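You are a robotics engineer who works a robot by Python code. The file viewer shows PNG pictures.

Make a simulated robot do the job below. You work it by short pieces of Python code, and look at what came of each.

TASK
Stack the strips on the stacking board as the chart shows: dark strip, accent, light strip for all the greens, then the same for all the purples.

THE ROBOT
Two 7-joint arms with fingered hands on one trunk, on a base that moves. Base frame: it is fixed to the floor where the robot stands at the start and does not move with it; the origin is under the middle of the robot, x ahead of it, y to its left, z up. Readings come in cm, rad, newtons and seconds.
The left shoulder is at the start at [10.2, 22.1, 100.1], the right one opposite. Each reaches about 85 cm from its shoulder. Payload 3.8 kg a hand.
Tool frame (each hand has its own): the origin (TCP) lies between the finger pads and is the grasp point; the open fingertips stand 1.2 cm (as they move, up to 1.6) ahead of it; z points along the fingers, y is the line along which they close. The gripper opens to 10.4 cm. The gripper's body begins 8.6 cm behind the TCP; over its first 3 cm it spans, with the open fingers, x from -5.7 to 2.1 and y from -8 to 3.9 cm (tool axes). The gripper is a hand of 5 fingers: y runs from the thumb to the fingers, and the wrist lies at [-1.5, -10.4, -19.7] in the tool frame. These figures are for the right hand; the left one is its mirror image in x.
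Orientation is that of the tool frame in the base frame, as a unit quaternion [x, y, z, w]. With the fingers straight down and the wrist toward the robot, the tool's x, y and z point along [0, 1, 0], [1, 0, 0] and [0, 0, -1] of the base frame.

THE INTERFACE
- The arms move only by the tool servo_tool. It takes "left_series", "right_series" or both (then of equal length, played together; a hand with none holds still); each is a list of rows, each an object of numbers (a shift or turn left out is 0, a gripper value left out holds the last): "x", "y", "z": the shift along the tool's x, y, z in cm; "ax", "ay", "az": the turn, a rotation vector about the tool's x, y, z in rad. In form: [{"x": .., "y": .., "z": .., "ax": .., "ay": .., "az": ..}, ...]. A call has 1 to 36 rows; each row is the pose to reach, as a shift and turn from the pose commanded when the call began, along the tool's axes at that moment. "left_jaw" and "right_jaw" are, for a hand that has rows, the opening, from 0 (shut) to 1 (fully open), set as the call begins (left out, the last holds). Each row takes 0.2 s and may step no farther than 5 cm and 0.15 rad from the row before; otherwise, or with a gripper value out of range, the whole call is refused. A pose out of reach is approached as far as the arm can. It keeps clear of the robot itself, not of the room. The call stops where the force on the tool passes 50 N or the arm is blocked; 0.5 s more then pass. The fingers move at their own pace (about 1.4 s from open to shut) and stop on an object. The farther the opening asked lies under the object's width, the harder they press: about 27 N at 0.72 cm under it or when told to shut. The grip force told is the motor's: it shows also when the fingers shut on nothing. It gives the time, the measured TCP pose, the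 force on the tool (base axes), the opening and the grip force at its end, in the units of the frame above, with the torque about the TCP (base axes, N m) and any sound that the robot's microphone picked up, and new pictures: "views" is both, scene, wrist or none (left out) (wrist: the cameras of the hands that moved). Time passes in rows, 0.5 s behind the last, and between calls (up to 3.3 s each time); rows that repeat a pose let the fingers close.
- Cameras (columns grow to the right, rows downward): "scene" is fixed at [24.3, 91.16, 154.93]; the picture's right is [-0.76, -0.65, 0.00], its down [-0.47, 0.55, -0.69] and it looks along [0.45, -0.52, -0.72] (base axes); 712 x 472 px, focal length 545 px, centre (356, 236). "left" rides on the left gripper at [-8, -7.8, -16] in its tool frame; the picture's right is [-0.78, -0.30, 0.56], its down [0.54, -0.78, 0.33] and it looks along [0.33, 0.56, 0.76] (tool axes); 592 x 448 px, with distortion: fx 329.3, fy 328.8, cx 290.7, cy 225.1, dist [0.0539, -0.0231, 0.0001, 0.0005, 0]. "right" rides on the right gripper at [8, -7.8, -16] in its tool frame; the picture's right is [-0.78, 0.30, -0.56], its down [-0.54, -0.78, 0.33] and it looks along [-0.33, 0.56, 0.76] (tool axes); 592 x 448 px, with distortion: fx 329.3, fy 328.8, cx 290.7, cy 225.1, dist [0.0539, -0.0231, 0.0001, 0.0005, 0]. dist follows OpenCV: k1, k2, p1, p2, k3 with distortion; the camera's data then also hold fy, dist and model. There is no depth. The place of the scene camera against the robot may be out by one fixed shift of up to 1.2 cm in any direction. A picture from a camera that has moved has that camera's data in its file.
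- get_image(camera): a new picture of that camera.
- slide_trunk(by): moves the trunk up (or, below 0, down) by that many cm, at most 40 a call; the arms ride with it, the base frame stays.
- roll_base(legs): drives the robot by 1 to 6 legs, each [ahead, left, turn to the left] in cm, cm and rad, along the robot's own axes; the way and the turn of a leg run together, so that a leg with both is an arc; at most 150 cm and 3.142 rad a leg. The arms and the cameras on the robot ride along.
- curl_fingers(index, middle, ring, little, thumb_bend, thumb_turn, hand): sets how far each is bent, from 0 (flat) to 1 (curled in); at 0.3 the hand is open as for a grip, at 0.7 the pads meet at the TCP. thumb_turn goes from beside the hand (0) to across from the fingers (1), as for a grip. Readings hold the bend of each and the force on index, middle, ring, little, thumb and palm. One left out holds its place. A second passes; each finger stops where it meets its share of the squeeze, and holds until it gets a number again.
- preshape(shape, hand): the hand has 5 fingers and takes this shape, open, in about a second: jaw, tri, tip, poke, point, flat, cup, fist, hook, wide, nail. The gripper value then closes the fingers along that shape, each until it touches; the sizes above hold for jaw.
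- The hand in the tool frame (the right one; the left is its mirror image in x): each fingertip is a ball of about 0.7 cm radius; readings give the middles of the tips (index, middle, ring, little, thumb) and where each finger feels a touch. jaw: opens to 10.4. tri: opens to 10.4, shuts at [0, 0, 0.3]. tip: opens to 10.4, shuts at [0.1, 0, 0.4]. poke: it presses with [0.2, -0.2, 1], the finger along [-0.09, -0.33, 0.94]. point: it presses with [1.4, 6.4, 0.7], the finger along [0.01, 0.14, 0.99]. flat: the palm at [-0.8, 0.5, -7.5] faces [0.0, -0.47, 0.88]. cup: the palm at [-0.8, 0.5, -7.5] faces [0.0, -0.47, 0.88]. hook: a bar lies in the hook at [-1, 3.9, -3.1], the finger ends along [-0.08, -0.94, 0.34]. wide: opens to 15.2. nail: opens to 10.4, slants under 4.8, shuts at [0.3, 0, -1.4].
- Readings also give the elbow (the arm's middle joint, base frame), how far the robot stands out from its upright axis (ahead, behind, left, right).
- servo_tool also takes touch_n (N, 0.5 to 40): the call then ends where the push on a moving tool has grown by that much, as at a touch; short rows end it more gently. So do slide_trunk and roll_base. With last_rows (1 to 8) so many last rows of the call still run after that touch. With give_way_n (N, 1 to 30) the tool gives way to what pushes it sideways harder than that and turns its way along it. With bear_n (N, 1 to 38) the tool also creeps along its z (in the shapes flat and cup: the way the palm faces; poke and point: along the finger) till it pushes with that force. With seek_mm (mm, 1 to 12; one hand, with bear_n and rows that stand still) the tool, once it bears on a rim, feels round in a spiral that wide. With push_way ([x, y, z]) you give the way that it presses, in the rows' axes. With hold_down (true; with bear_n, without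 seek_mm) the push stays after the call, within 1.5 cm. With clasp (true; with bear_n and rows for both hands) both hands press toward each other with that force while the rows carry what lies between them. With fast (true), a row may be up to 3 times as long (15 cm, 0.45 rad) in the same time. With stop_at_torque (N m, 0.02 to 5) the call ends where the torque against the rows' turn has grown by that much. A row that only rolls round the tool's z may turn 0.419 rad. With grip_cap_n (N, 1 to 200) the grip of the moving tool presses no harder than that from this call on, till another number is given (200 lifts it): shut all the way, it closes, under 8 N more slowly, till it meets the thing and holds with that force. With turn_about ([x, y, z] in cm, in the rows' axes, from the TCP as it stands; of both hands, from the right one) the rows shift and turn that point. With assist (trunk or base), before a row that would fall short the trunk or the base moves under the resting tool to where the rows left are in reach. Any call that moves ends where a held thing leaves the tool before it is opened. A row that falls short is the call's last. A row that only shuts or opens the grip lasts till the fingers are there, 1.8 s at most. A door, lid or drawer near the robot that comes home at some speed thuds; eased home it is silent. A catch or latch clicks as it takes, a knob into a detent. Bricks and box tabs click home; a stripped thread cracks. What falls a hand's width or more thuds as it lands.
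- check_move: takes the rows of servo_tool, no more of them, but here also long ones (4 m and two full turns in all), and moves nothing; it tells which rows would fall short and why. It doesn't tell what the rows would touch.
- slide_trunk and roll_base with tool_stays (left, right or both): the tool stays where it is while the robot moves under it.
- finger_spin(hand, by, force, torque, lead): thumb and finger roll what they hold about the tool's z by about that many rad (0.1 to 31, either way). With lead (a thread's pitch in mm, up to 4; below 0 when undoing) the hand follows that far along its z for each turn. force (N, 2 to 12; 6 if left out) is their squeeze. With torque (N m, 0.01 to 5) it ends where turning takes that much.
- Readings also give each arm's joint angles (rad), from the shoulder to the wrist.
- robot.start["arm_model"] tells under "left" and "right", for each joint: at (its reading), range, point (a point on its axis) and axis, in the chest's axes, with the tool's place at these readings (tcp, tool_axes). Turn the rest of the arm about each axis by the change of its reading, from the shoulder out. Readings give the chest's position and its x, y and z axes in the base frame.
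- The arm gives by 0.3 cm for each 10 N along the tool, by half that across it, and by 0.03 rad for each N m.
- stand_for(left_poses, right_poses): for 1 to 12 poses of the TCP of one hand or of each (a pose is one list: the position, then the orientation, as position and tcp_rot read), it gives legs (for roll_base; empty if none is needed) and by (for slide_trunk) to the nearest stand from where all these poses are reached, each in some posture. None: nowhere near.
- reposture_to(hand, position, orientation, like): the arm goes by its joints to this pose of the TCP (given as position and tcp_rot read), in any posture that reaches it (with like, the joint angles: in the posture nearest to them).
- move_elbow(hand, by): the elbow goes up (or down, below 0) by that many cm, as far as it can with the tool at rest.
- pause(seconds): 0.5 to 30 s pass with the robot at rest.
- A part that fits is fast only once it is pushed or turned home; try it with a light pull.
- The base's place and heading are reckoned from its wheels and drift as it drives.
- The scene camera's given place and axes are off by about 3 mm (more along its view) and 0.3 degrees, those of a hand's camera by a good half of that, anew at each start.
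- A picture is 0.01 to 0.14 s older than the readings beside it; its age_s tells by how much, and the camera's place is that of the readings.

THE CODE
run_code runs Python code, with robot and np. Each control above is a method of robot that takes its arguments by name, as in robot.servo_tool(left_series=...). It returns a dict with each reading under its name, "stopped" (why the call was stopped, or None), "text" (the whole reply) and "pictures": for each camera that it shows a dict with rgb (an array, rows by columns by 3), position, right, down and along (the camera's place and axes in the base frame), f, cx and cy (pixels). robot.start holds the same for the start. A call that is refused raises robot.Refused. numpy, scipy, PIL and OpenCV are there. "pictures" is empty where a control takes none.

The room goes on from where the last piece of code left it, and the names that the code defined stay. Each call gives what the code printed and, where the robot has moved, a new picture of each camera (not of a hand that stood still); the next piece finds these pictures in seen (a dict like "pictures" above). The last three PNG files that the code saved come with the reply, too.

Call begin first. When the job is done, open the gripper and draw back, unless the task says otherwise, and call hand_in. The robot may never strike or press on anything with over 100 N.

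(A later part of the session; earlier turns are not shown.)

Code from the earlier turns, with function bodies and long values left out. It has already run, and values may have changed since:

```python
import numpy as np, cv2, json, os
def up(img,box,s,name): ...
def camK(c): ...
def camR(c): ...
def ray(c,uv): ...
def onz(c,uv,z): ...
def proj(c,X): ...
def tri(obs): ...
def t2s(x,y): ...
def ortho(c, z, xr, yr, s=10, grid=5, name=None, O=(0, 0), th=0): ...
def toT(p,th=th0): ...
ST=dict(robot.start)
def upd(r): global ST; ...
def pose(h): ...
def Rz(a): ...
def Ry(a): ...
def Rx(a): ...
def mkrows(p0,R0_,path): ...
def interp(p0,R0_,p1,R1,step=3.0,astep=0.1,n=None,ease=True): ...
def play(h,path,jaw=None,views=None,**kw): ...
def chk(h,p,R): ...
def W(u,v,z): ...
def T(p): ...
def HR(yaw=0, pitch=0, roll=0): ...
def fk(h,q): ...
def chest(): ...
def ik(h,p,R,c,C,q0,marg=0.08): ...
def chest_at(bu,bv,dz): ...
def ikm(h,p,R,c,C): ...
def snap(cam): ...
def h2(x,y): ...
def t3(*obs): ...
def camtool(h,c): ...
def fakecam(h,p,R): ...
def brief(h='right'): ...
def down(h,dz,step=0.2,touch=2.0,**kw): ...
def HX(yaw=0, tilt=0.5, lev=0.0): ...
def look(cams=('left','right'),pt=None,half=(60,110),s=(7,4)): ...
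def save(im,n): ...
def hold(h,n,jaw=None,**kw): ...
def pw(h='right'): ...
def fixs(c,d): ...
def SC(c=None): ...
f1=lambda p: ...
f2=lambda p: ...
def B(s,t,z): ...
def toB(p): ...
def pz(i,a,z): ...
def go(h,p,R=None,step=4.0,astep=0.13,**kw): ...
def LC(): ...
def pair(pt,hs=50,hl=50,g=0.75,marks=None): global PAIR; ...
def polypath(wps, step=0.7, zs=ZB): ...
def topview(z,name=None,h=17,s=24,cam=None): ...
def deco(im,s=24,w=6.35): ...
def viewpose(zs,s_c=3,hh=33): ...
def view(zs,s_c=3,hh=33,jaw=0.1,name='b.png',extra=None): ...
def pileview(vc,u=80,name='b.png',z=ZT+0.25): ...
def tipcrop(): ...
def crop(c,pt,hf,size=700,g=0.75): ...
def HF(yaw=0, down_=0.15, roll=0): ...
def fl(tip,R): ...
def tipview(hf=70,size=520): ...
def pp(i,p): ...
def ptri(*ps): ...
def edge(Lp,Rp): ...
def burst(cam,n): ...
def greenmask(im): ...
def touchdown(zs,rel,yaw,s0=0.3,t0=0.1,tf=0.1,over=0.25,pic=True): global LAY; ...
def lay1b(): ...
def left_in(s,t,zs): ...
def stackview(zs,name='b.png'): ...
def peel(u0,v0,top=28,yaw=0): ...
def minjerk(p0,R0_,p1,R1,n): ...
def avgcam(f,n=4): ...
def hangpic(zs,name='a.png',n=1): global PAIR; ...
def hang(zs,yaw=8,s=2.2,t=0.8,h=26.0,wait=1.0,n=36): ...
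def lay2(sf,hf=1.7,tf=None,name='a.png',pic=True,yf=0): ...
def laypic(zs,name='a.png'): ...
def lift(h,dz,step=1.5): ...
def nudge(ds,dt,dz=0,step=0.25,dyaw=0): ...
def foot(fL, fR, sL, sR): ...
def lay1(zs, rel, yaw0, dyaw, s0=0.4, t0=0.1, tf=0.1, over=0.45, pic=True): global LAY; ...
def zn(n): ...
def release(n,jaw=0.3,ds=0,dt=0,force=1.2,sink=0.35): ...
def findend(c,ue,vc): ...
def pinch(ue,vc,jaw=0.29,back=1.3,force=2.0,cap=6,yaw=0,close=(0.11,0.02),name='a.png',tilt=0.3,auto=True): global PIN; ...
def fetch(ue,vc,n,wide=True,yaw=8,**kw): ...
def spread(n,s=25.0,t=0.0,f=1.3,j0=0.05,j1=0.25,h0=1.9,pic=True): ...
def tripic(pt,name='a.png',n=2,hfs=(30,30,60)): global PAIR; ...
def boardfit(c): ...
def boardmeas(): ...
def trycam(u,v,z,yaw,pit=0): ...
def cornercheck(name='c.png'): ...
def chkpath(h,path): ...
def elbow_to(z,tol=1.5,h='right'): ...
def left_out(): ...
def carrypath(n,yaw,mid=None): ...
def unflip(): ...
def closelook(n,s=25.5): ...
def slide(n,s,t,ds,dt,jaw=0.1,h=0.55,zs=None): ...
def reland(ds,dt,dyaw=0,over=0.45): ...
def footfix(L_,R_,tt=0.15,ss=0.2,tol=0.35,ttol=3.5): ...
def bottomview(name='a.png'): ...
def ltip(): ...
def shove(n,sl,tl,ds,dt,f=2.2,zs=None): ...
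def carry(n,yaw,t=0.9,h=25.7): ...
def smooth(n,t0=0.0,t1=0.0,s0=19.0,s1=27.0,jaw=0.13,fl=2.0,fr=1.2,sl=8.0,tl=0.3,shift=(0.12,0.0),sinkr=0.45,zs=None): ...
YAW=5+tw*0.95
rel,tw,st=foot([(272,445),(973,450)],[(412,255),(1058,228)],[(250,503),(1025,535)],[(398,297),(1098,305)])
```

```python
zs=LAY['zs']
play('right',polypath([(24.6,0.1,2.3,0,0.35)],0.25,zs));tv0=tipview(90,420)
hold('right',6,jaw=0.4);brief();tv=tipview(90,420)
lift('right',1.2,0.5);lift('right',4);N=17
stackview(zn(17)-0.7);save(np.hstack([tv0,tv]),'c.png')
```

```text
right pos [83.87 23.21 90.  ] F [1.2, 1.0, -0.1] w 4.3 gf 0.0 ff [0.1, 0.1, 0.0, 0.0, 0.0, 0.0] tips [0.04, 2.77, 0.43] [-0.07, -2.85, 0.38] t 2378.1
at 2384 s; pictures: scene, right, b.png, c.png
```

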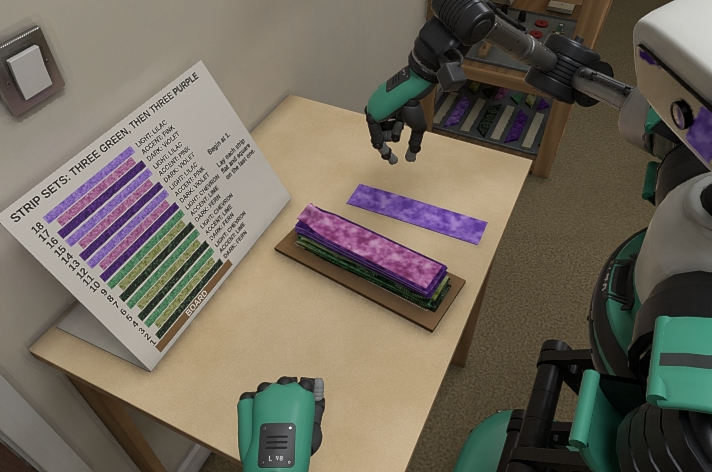

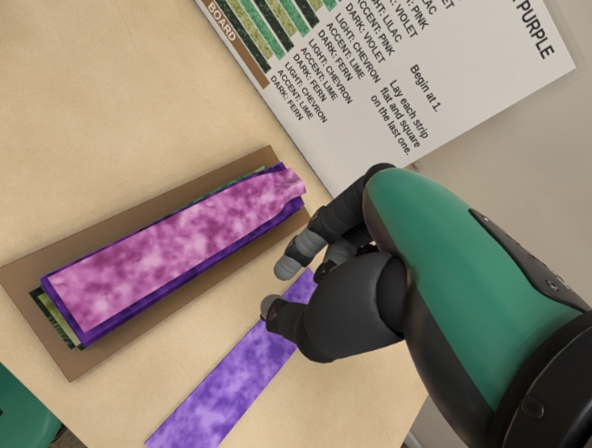

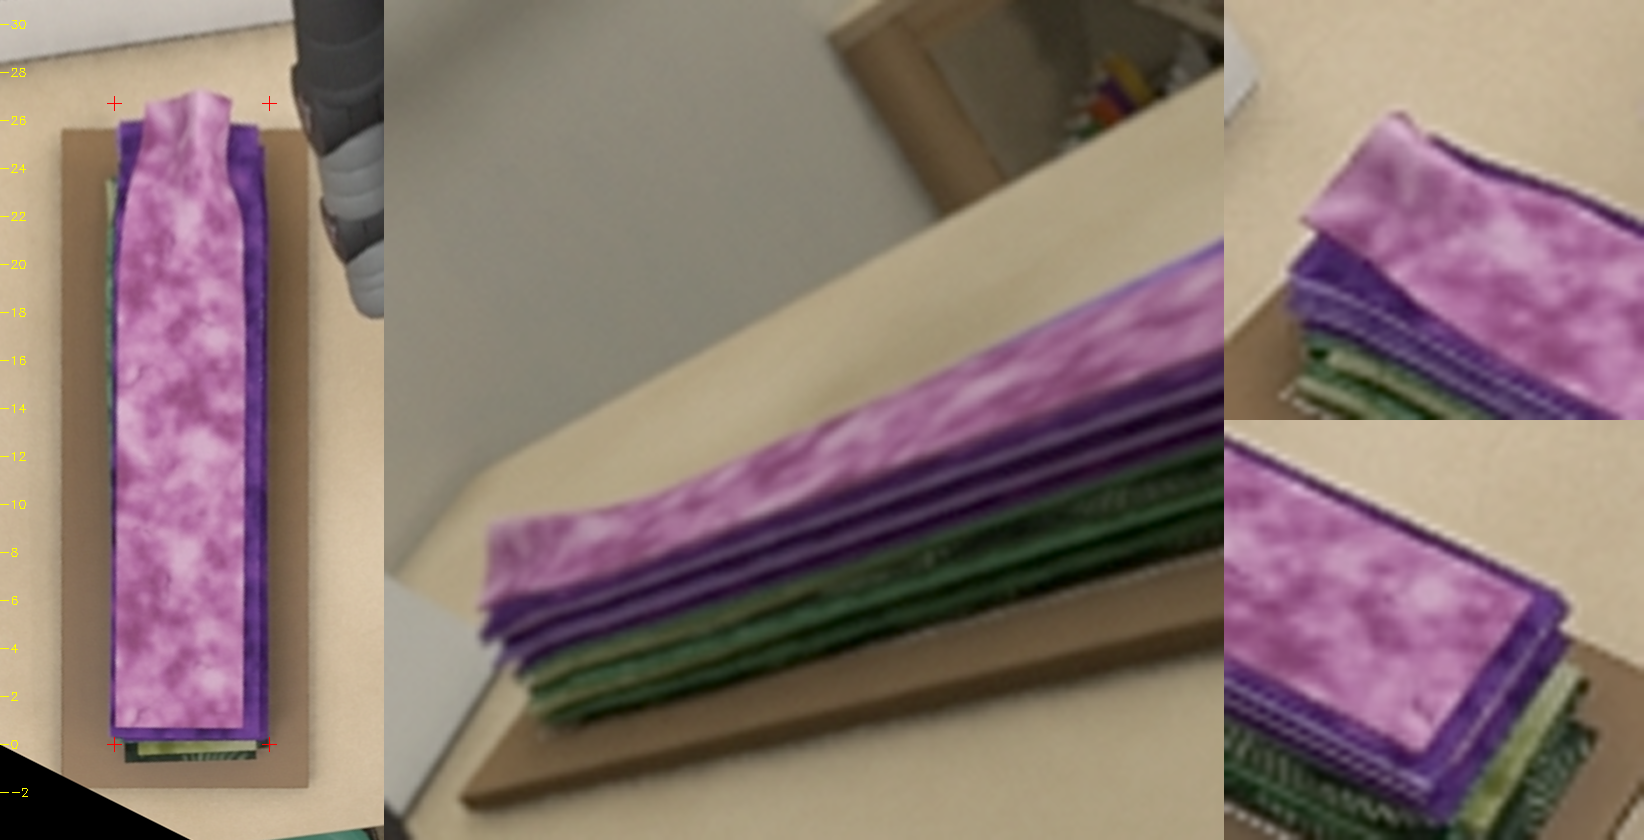

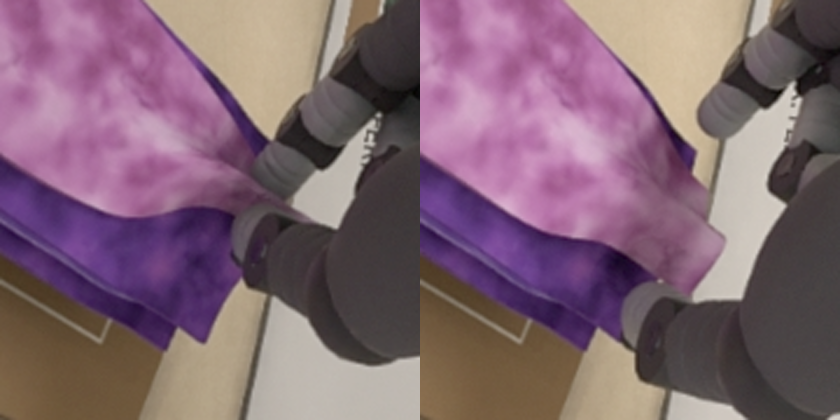

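```python
smooth(17,t0=0.3,t1=0.15,s0=18.0,s1=27.5,tl=0.3,zs=zn(17)-0.45,sinkr=0.35,fr=1.3,shift=(0.1,-0.1))
```

```text
left tip [ 7.67  0.35 88.57] [ 7.8   0.36 88.13] [0.6, -0.5, 1.3]
right [27.68  0.46 88.37] [0.0, -0.3, -0.4] left [ 6.83  0.67 88.08] [0.6, 0.5, 1.1] elbow [ 52.89  -4.35 101.19]
at 2423 s; pictures: scene, left, b.png
```

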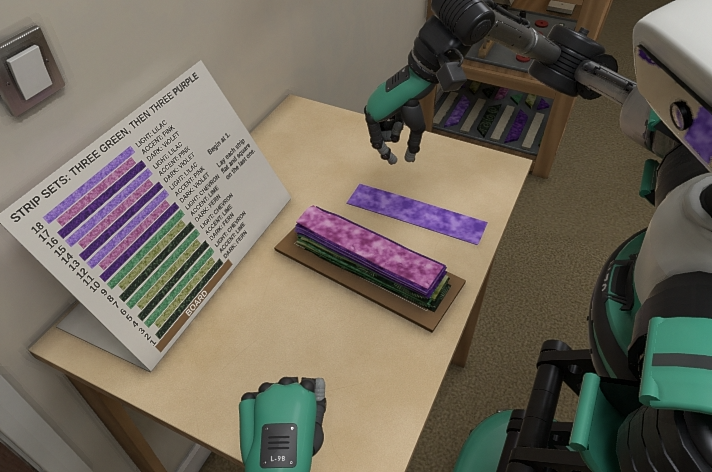

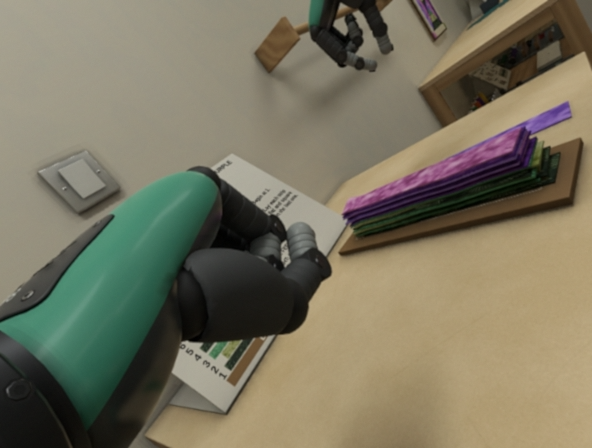

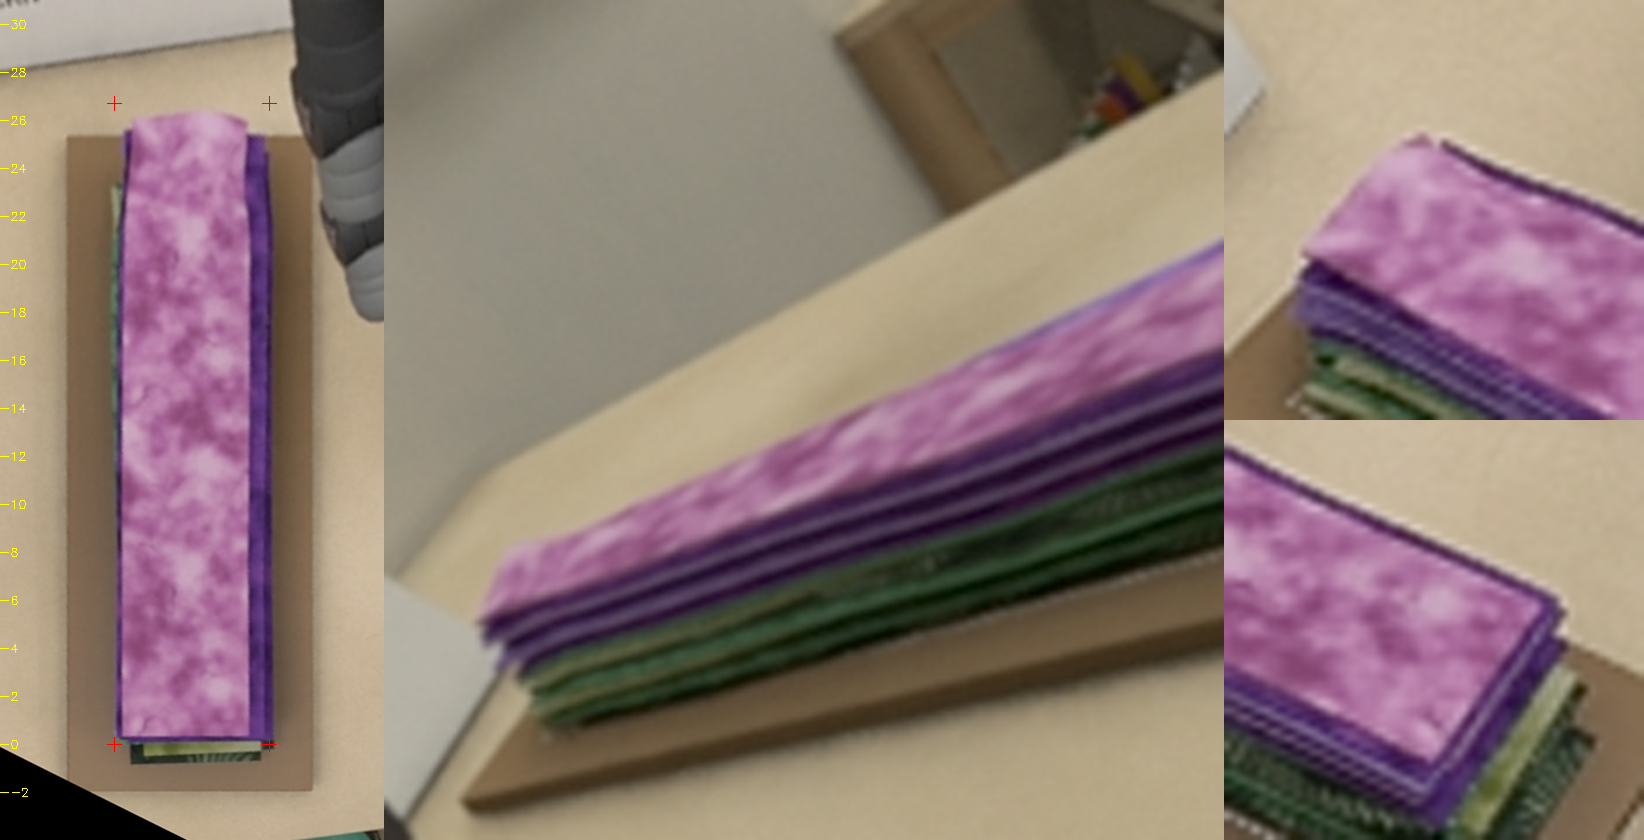

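```python
go('right',W(76,10,100),HX(0,0.3,0.025));elbow_to(102,2.0)
ok=pinch(83.1,8.45,jaw=0.29,back=1.4,force=2.3,close=(0.02,),name='c.png');print(ok,T(ST['right_elbow']),ST['right_joint angles'])
if ok: carry(17,26,t=1.3,h=25.2)
```

```text
elbow [ 45.2 -12.  101.7] [0.955, 0.92, -0.372, 1.815, 1.653, -1.557, -1.037]
end 83.2 8.68 width 6.45
STOPPED: stopped in row 12 (right hand): the force on the tool changed by as much as was asked; the commanded pose now lies on the row's line, as far along as the tool got
right pos [81.92  8.67 83.31] F [0.9, 1.0, 2.6] w 0.58 gf 5.4 ff [0.0, 0.0, 0.0, 0.0, 0.0, 0.0] tips [0.22, 0.52, 0.36] [-0.02, -1.15, 0.24] t 2435.8
right pos [80.68  8.58 87.79] F [0.4, 1.2, 0.3] w 0.42 gf 6.2 ff [0.1, 0.1, 0.1, 0.0, 0.0, 0.0] tips [0.19, 0.49, 0.37] [-0.01, -0.99, 0.22] t 2438.1
True [ 41.23 -11.61  97.32] [0.634, 0.904, -0.354, 1.768, 1.496, -1.166, -1.414]
right pos [ 60.87   8.81 110.43] F [0.1, 0.2, -0.4] w 0.42 gf 5.8 ff [0.0, 0.1, 0.0, 0.0, 0.0, 0.0] tips [0.19, 0.49, 0.37] [-0.01, -0.99, 0.22] t 2444.7
after peel [0.188, 1.344, 0.649, 2.33, 2.072, -1.415, -0.915] [ 32.68 -18.29 108.15]
elbow [ 36.2 -16.7 104. ] [0.501, 1.168, 0.403, 2.332, 1.96, -1.576, -0.84]
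every row is in reach
TCP [  2.61   1.22 114.18]
hang [1.449, 0.759, -0.6, 2.197, 1.813, -1.501, -0.637] [ 52.35  -8.69 109.08]
at 2456 s; pictures: scene, right, c.png, a.png
```

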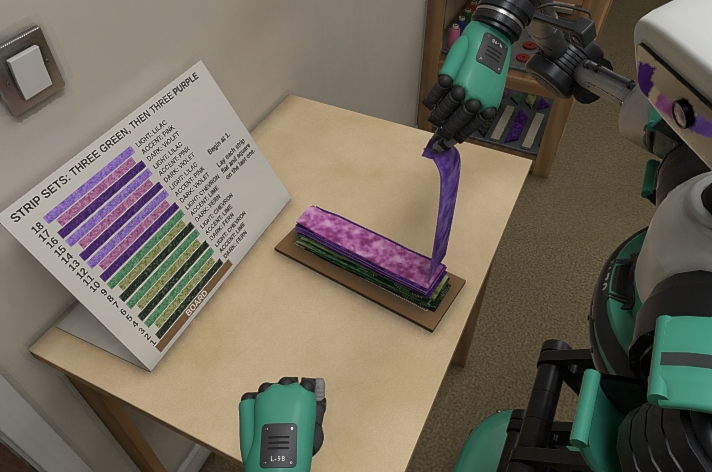

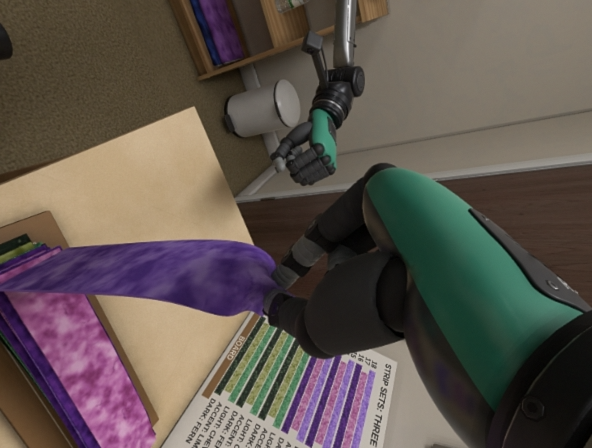

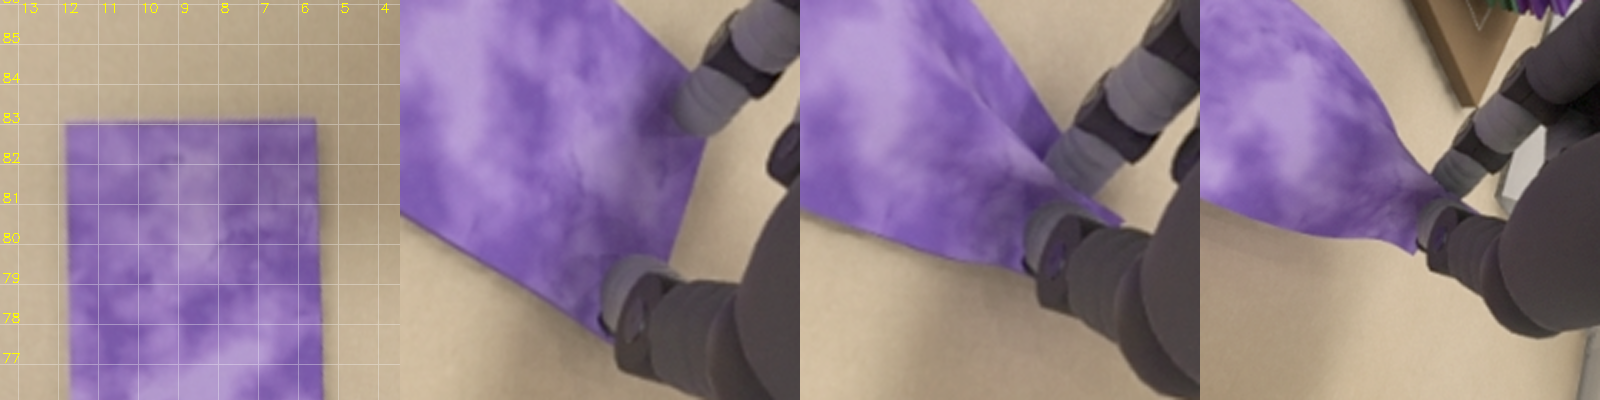

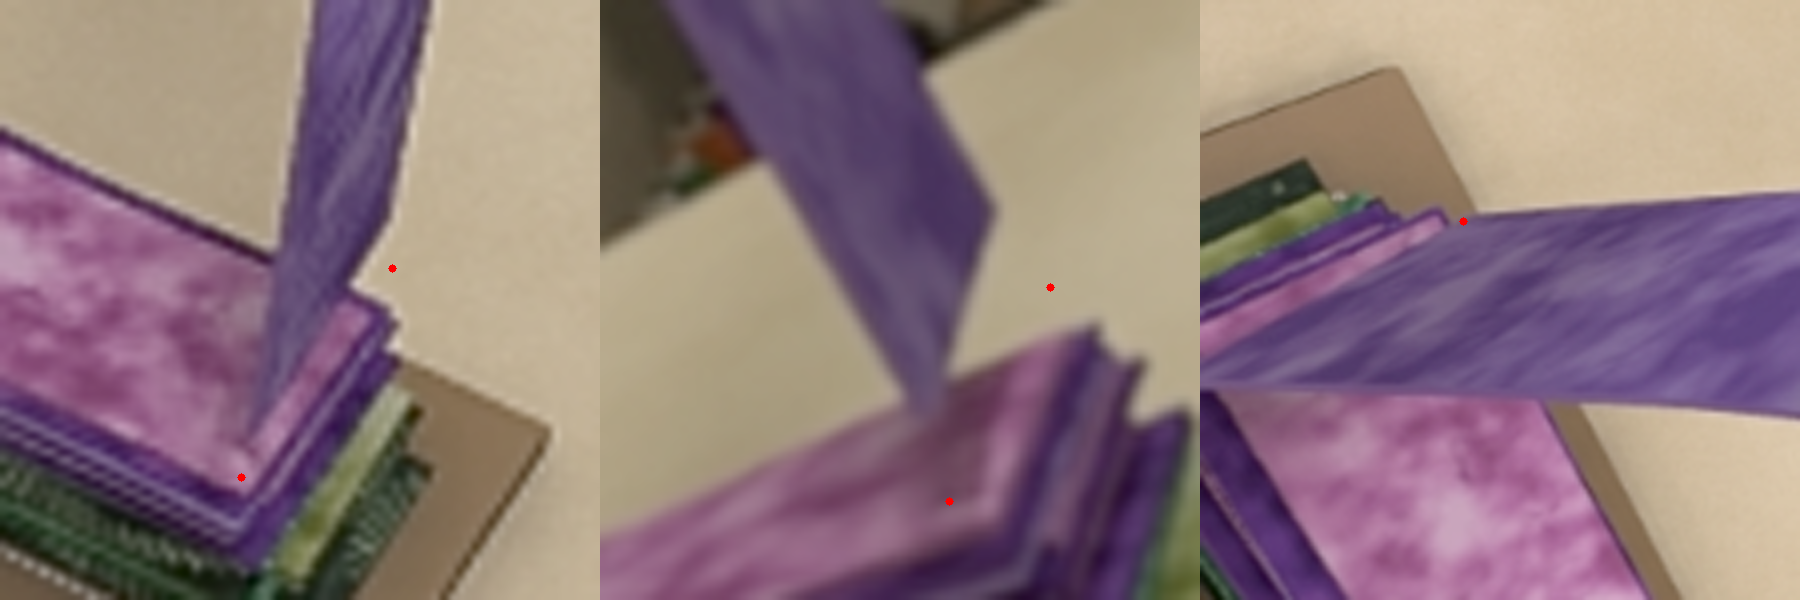

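```python
rel,tw,st=foot([(247,445),(928,432)],[(388,218),(998,207)],[(245,495),(1000,520)],[(372,314),(1070,335)])
if abs(tw)<8: lay1(st[2],rel,26,tw*0.7,s0=0.15,t0=0.0)
```

```text
foot [ 0.52  3.13 89.83] [ 0.75 -3.16 90.29] res 1.1 twist -2.1 rel [ -1.98  -1.24 -24.12] | stack [ 0.4   3.08 88.32] [ 0.46 -2.3  88.41]
touch [-0.05 -0.02 -0.06]
TCP [ 10.48   0.94 107.67]
at 2468 s; pictures: scene, right, a.png
```

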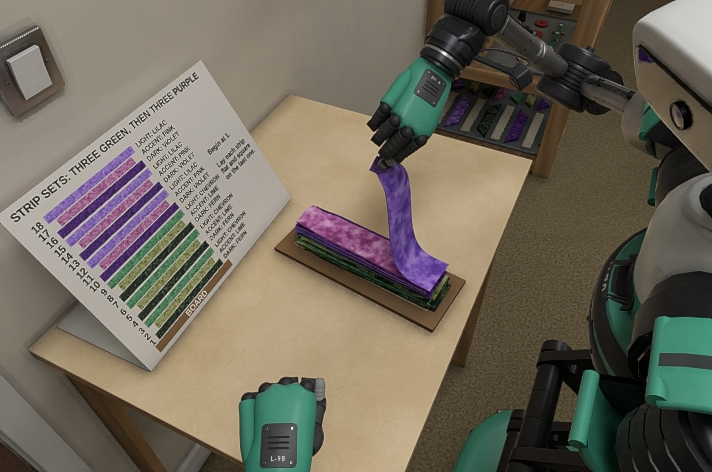

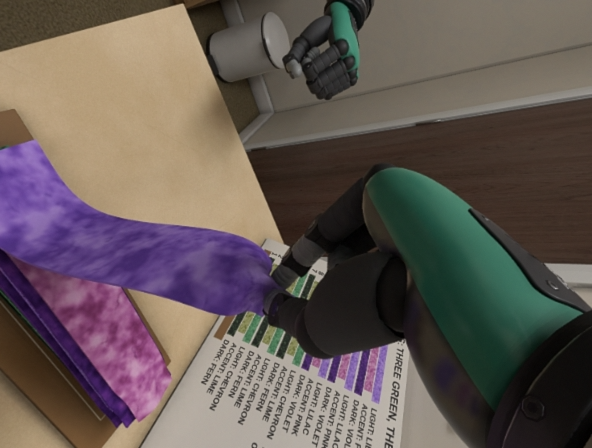

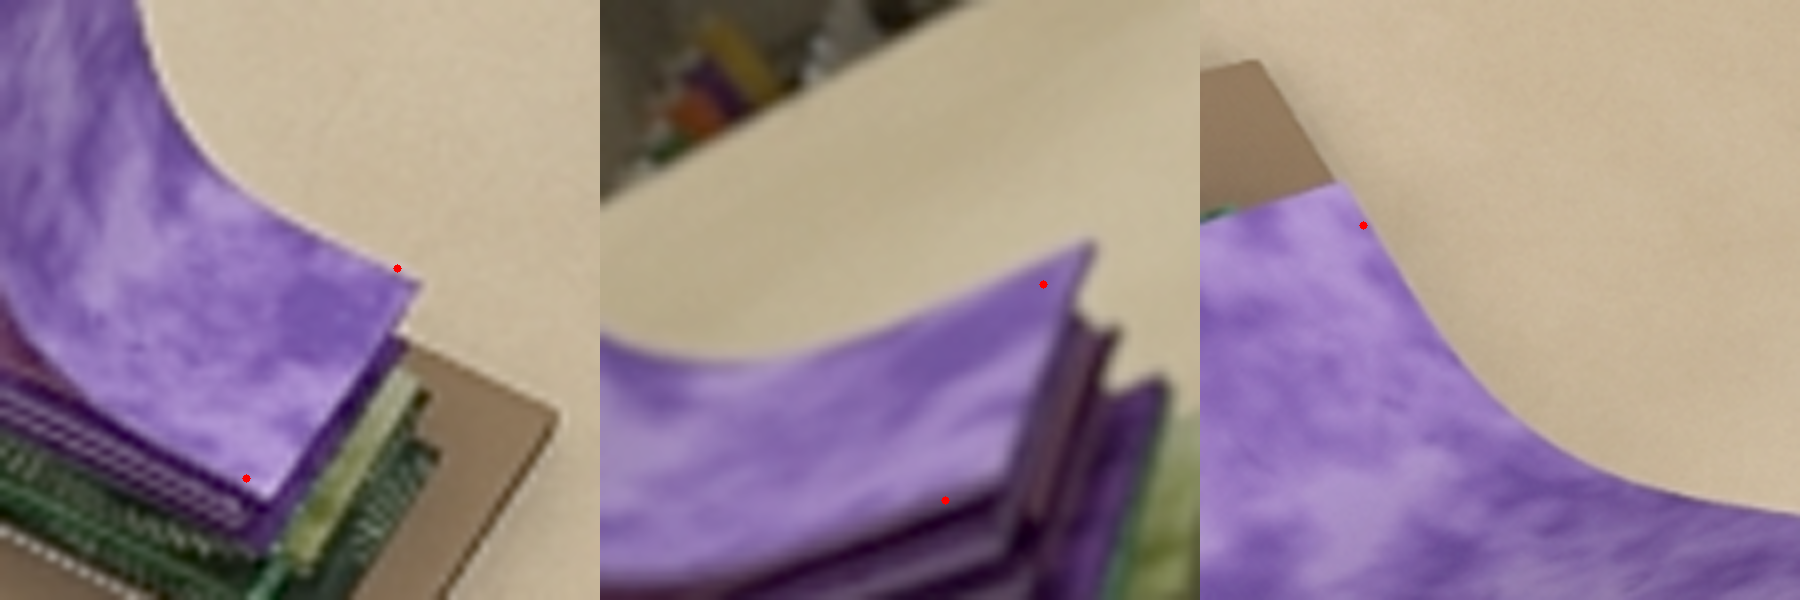

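```python
a=ptri((270,502),(1003,477),None)[0];b=ptri((422,284),(1097,240),None)[0];m=(a+b)/2;print(a,b,m)
if abs(m[1]-0.2)<0.5:
    lay2(24.7,hf=2.8,tf=0.2)
else: reland(0.1,(0.2-m[1])*0.8)
```

```text
[-0.14  3.56 88.52] [-0.21 -2.78 88.79] [-0.18  0.39 88.66]
TCP [24.85  0.28 91.16]
at 2475 s; pictures: scene, right, a.png
```

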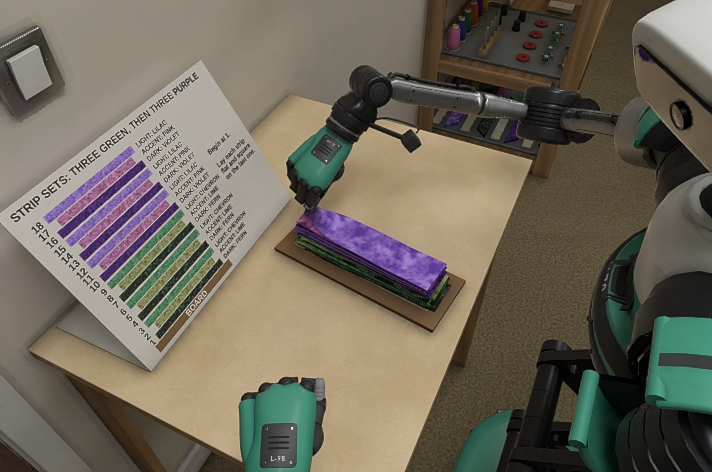

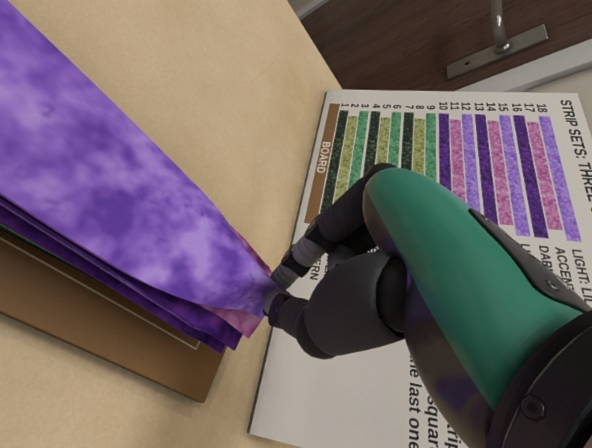

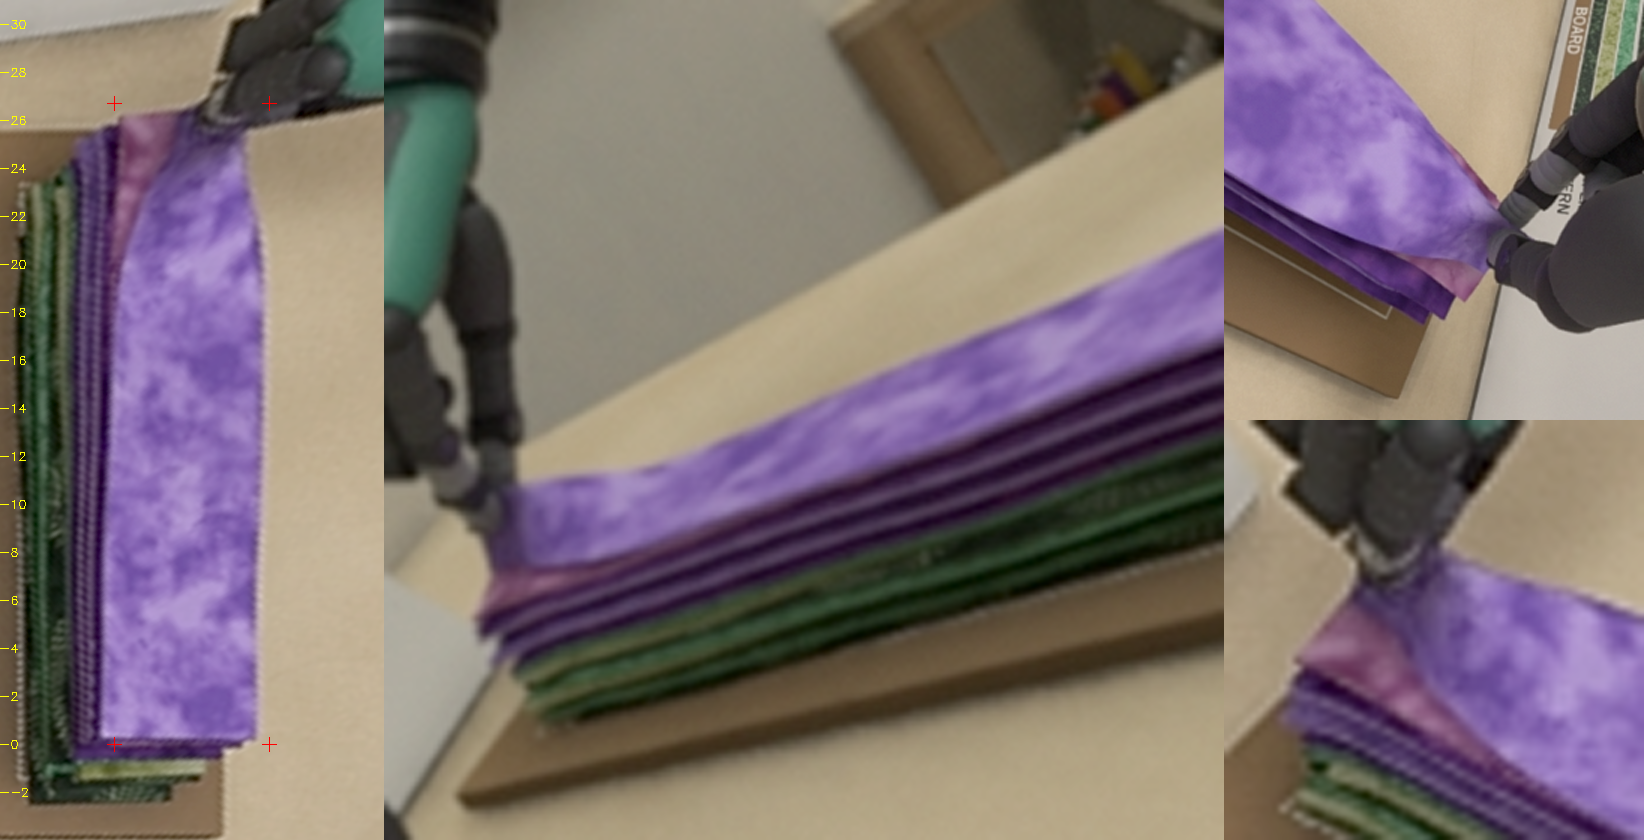

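```python
release(18,ds=0.0,dt=-0.05,sink=0.15);N=18
```

```text
right pos [84.11 23.48 89.49] F [1.2, 0.0, 0.8] w 0.41 gf 6.2 ff [0.0, 0.0, 0.1, 0.0, 0.1, 0.1] tips [0.19, 0.49, 0.37] [-0.01, -0.99, 0.22] t 2478.7
right pos [84.06 23.49 89.26] F [-0.1, 0.3, -0.3] w 2.88 gf 0.1 ff [0.0, 0.0, 0.0, 0.0, 0.0, 0.0] tips [-0.06, 2.3, 0.44] [0.06, -2.45, 0.3] t 2481.2
at 2487 s; pictures: scene, right, b.png
```

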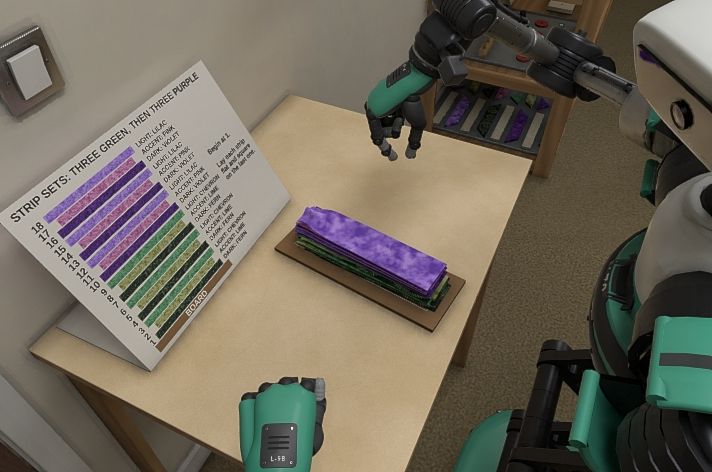

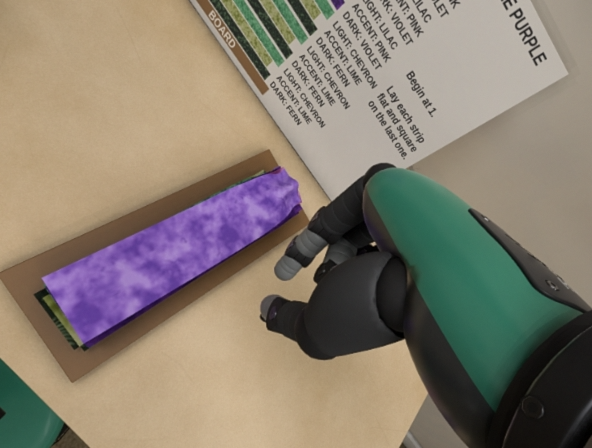

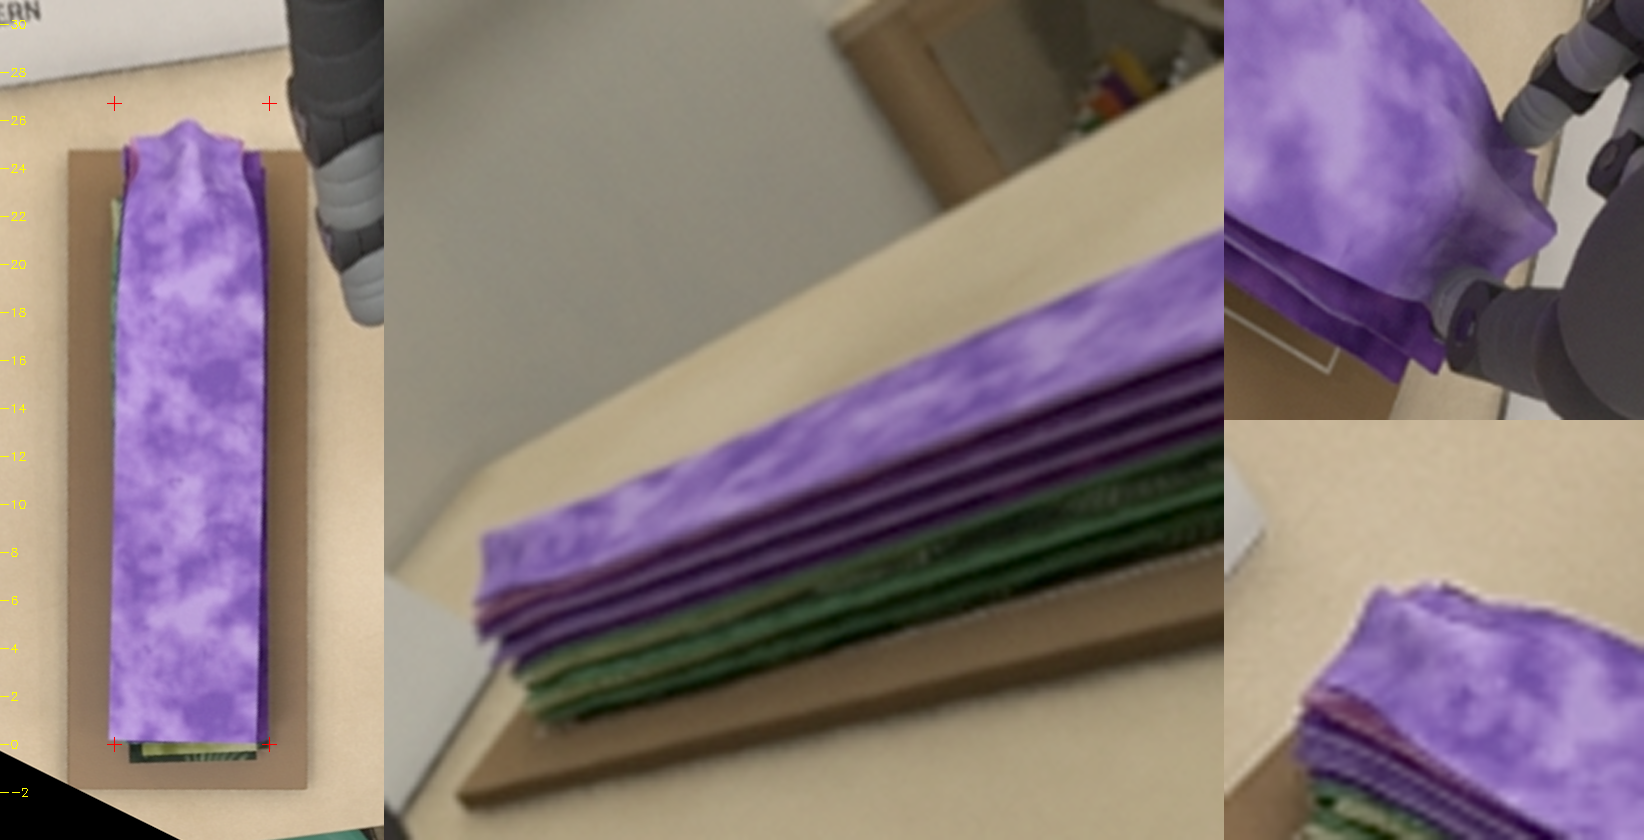

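```python
smooth(18,t0=0.1,t1=0.1,s0=18.5,s1=27.2,tl=0.2,zs=zn(18)-0.5,sinkr=0.35,fr=1.3,shift=(0.25,-0.1))
```

```text
left tip [ 7.81 -0.04 88.82] [ 7.98  0.11 88.45] [0.6, -0.3, 0.2]
right [27.29  0.23 88.53] [0.1, -0.5, -0.4] left [ 8.13  0.2  88.2 ] [-0.7, -0.2, 0.8] elbow [ 52.4   -4.77 101.28]
at 2526 s; pictures: scene, right, left, b.png
```

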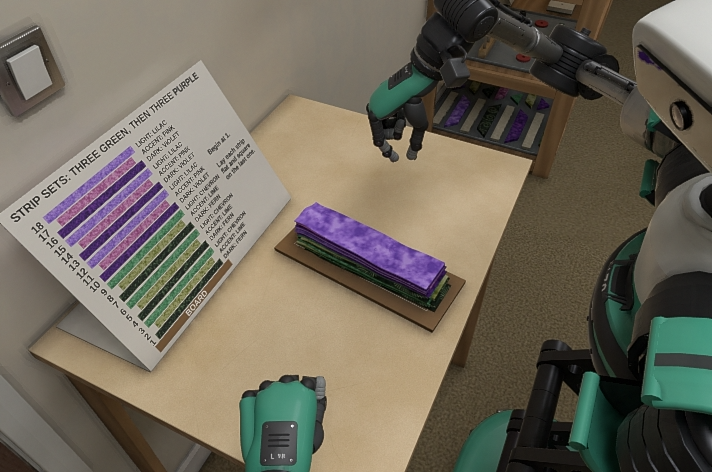

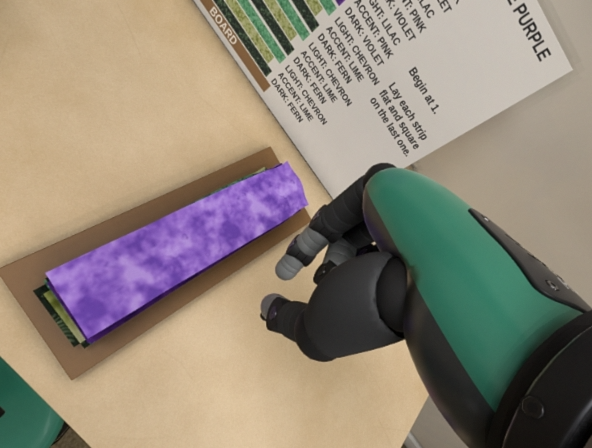

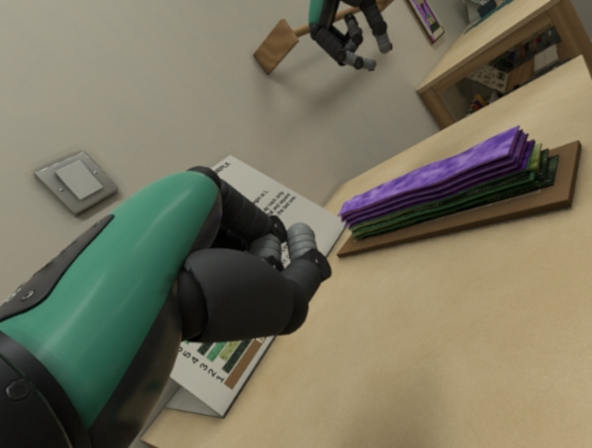

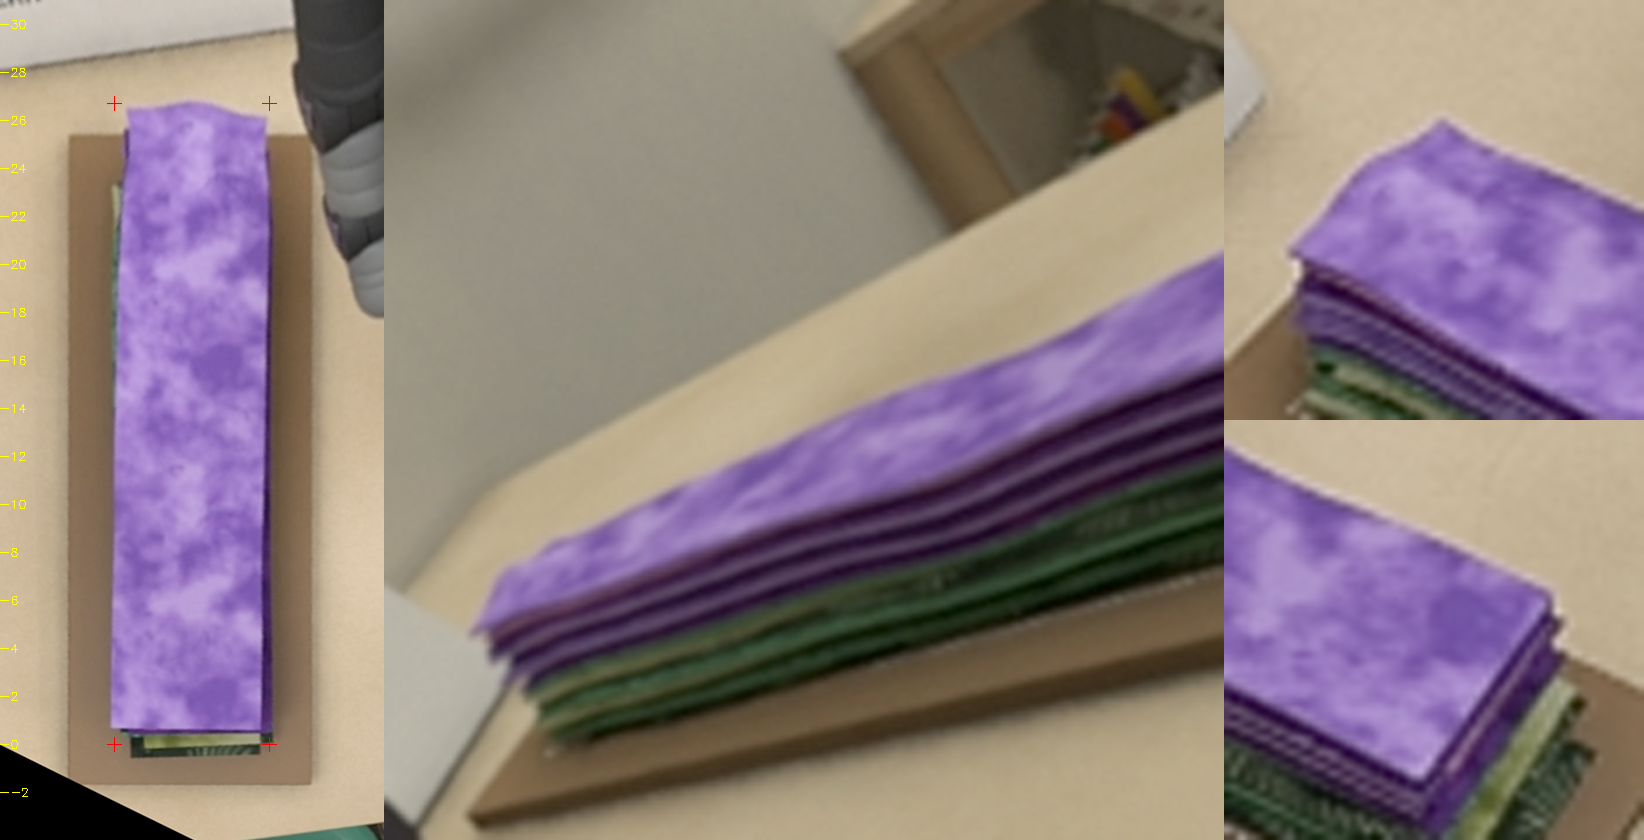

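```python
slide(18,3.2,0.1,-0.4,0.0,h=0.5,zs=88.65)
upd(robot.pause(seconds=2));stackview(88.8)
```

```text
[ 2.95  0.24 89.01] [0.5, 0.9, 1.3]
[ 2.74  0.12 89.26] [-0.2, 0.2, 0.5]
at 2542 s; pictures: scene, b.png
```

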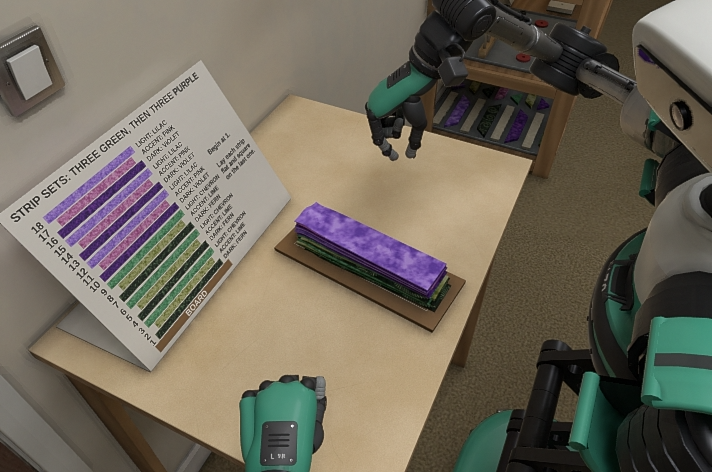

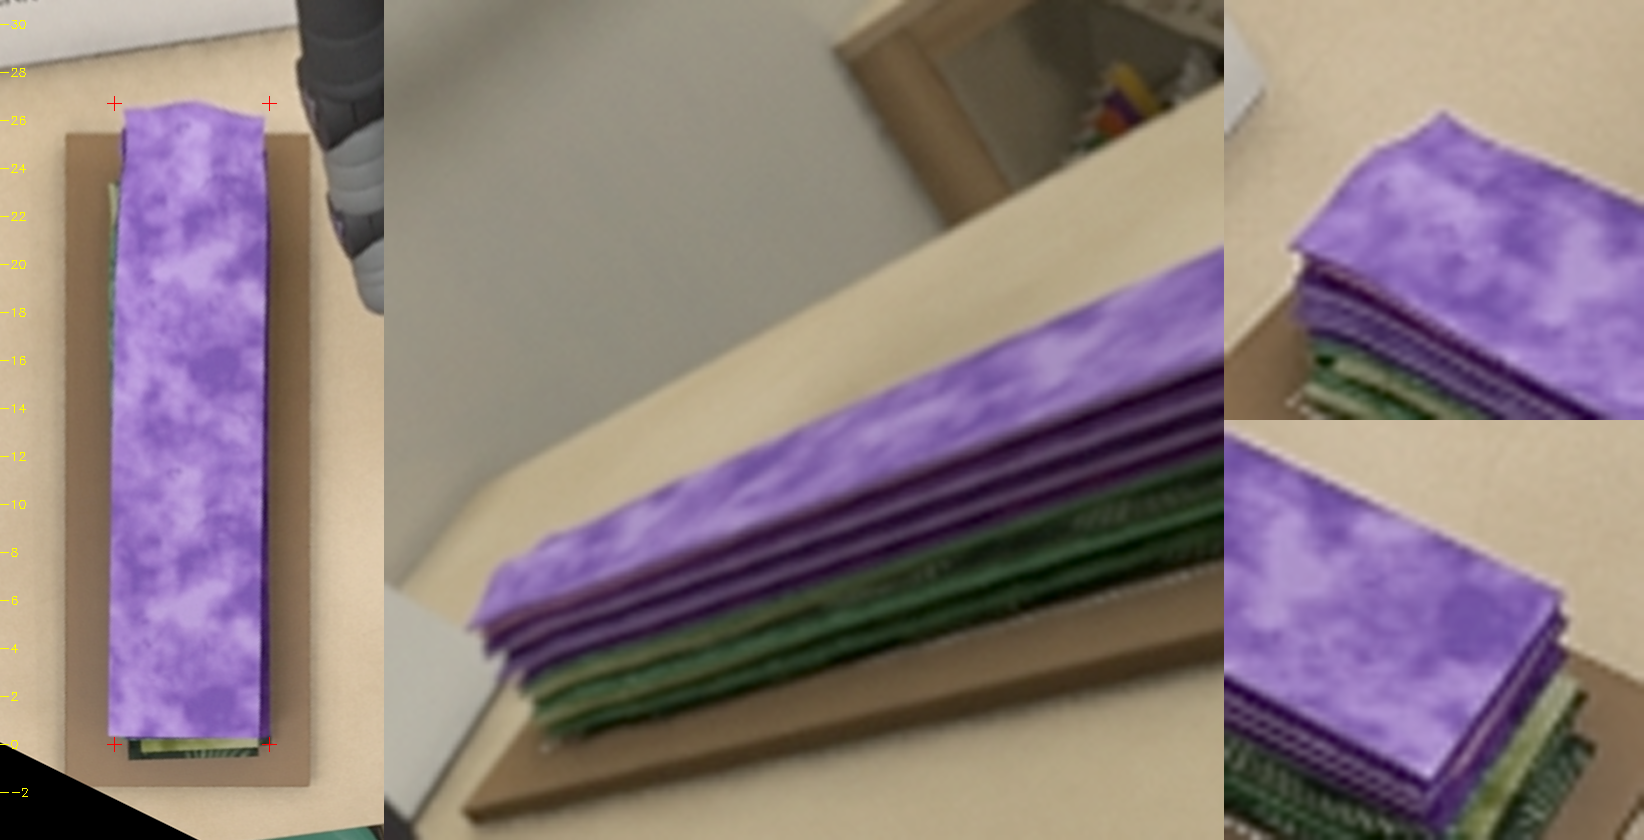

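```python
go('right',W(72,8,100),HX(0,0.5,0.025),jaw=0.5);go('right',W(76,9,91),HX(0,0.6,0.025));upd(robot.pause(seconds=0.5))
c=avgcam(lambda:snap('right'),3)
g=lambda im:(255*(im/255.)**0.65).astype(np.uint8)
i1=g(crop(c,B(19,-3,86),110,660))
go('right',W(72,8,100),HX(0,0.5,0.025))
l=avgcam(LC,3);i2=g(crop(l,B(1,0,86),45,660));i3=g(crop(l,B(25,0,86),32,660))
save(np.hstack([i1,i2,i3]),'a.png')
s_=avgcam(SC,3);save(cv2.resize(s_['rgb'][55:380,0:300],None,fx=3,fy=3,interpolation=cv2.INTER_CUBIC),'c.png')
```

```text
at 2549 s; pictures: scene, right, a.png, c.png
```

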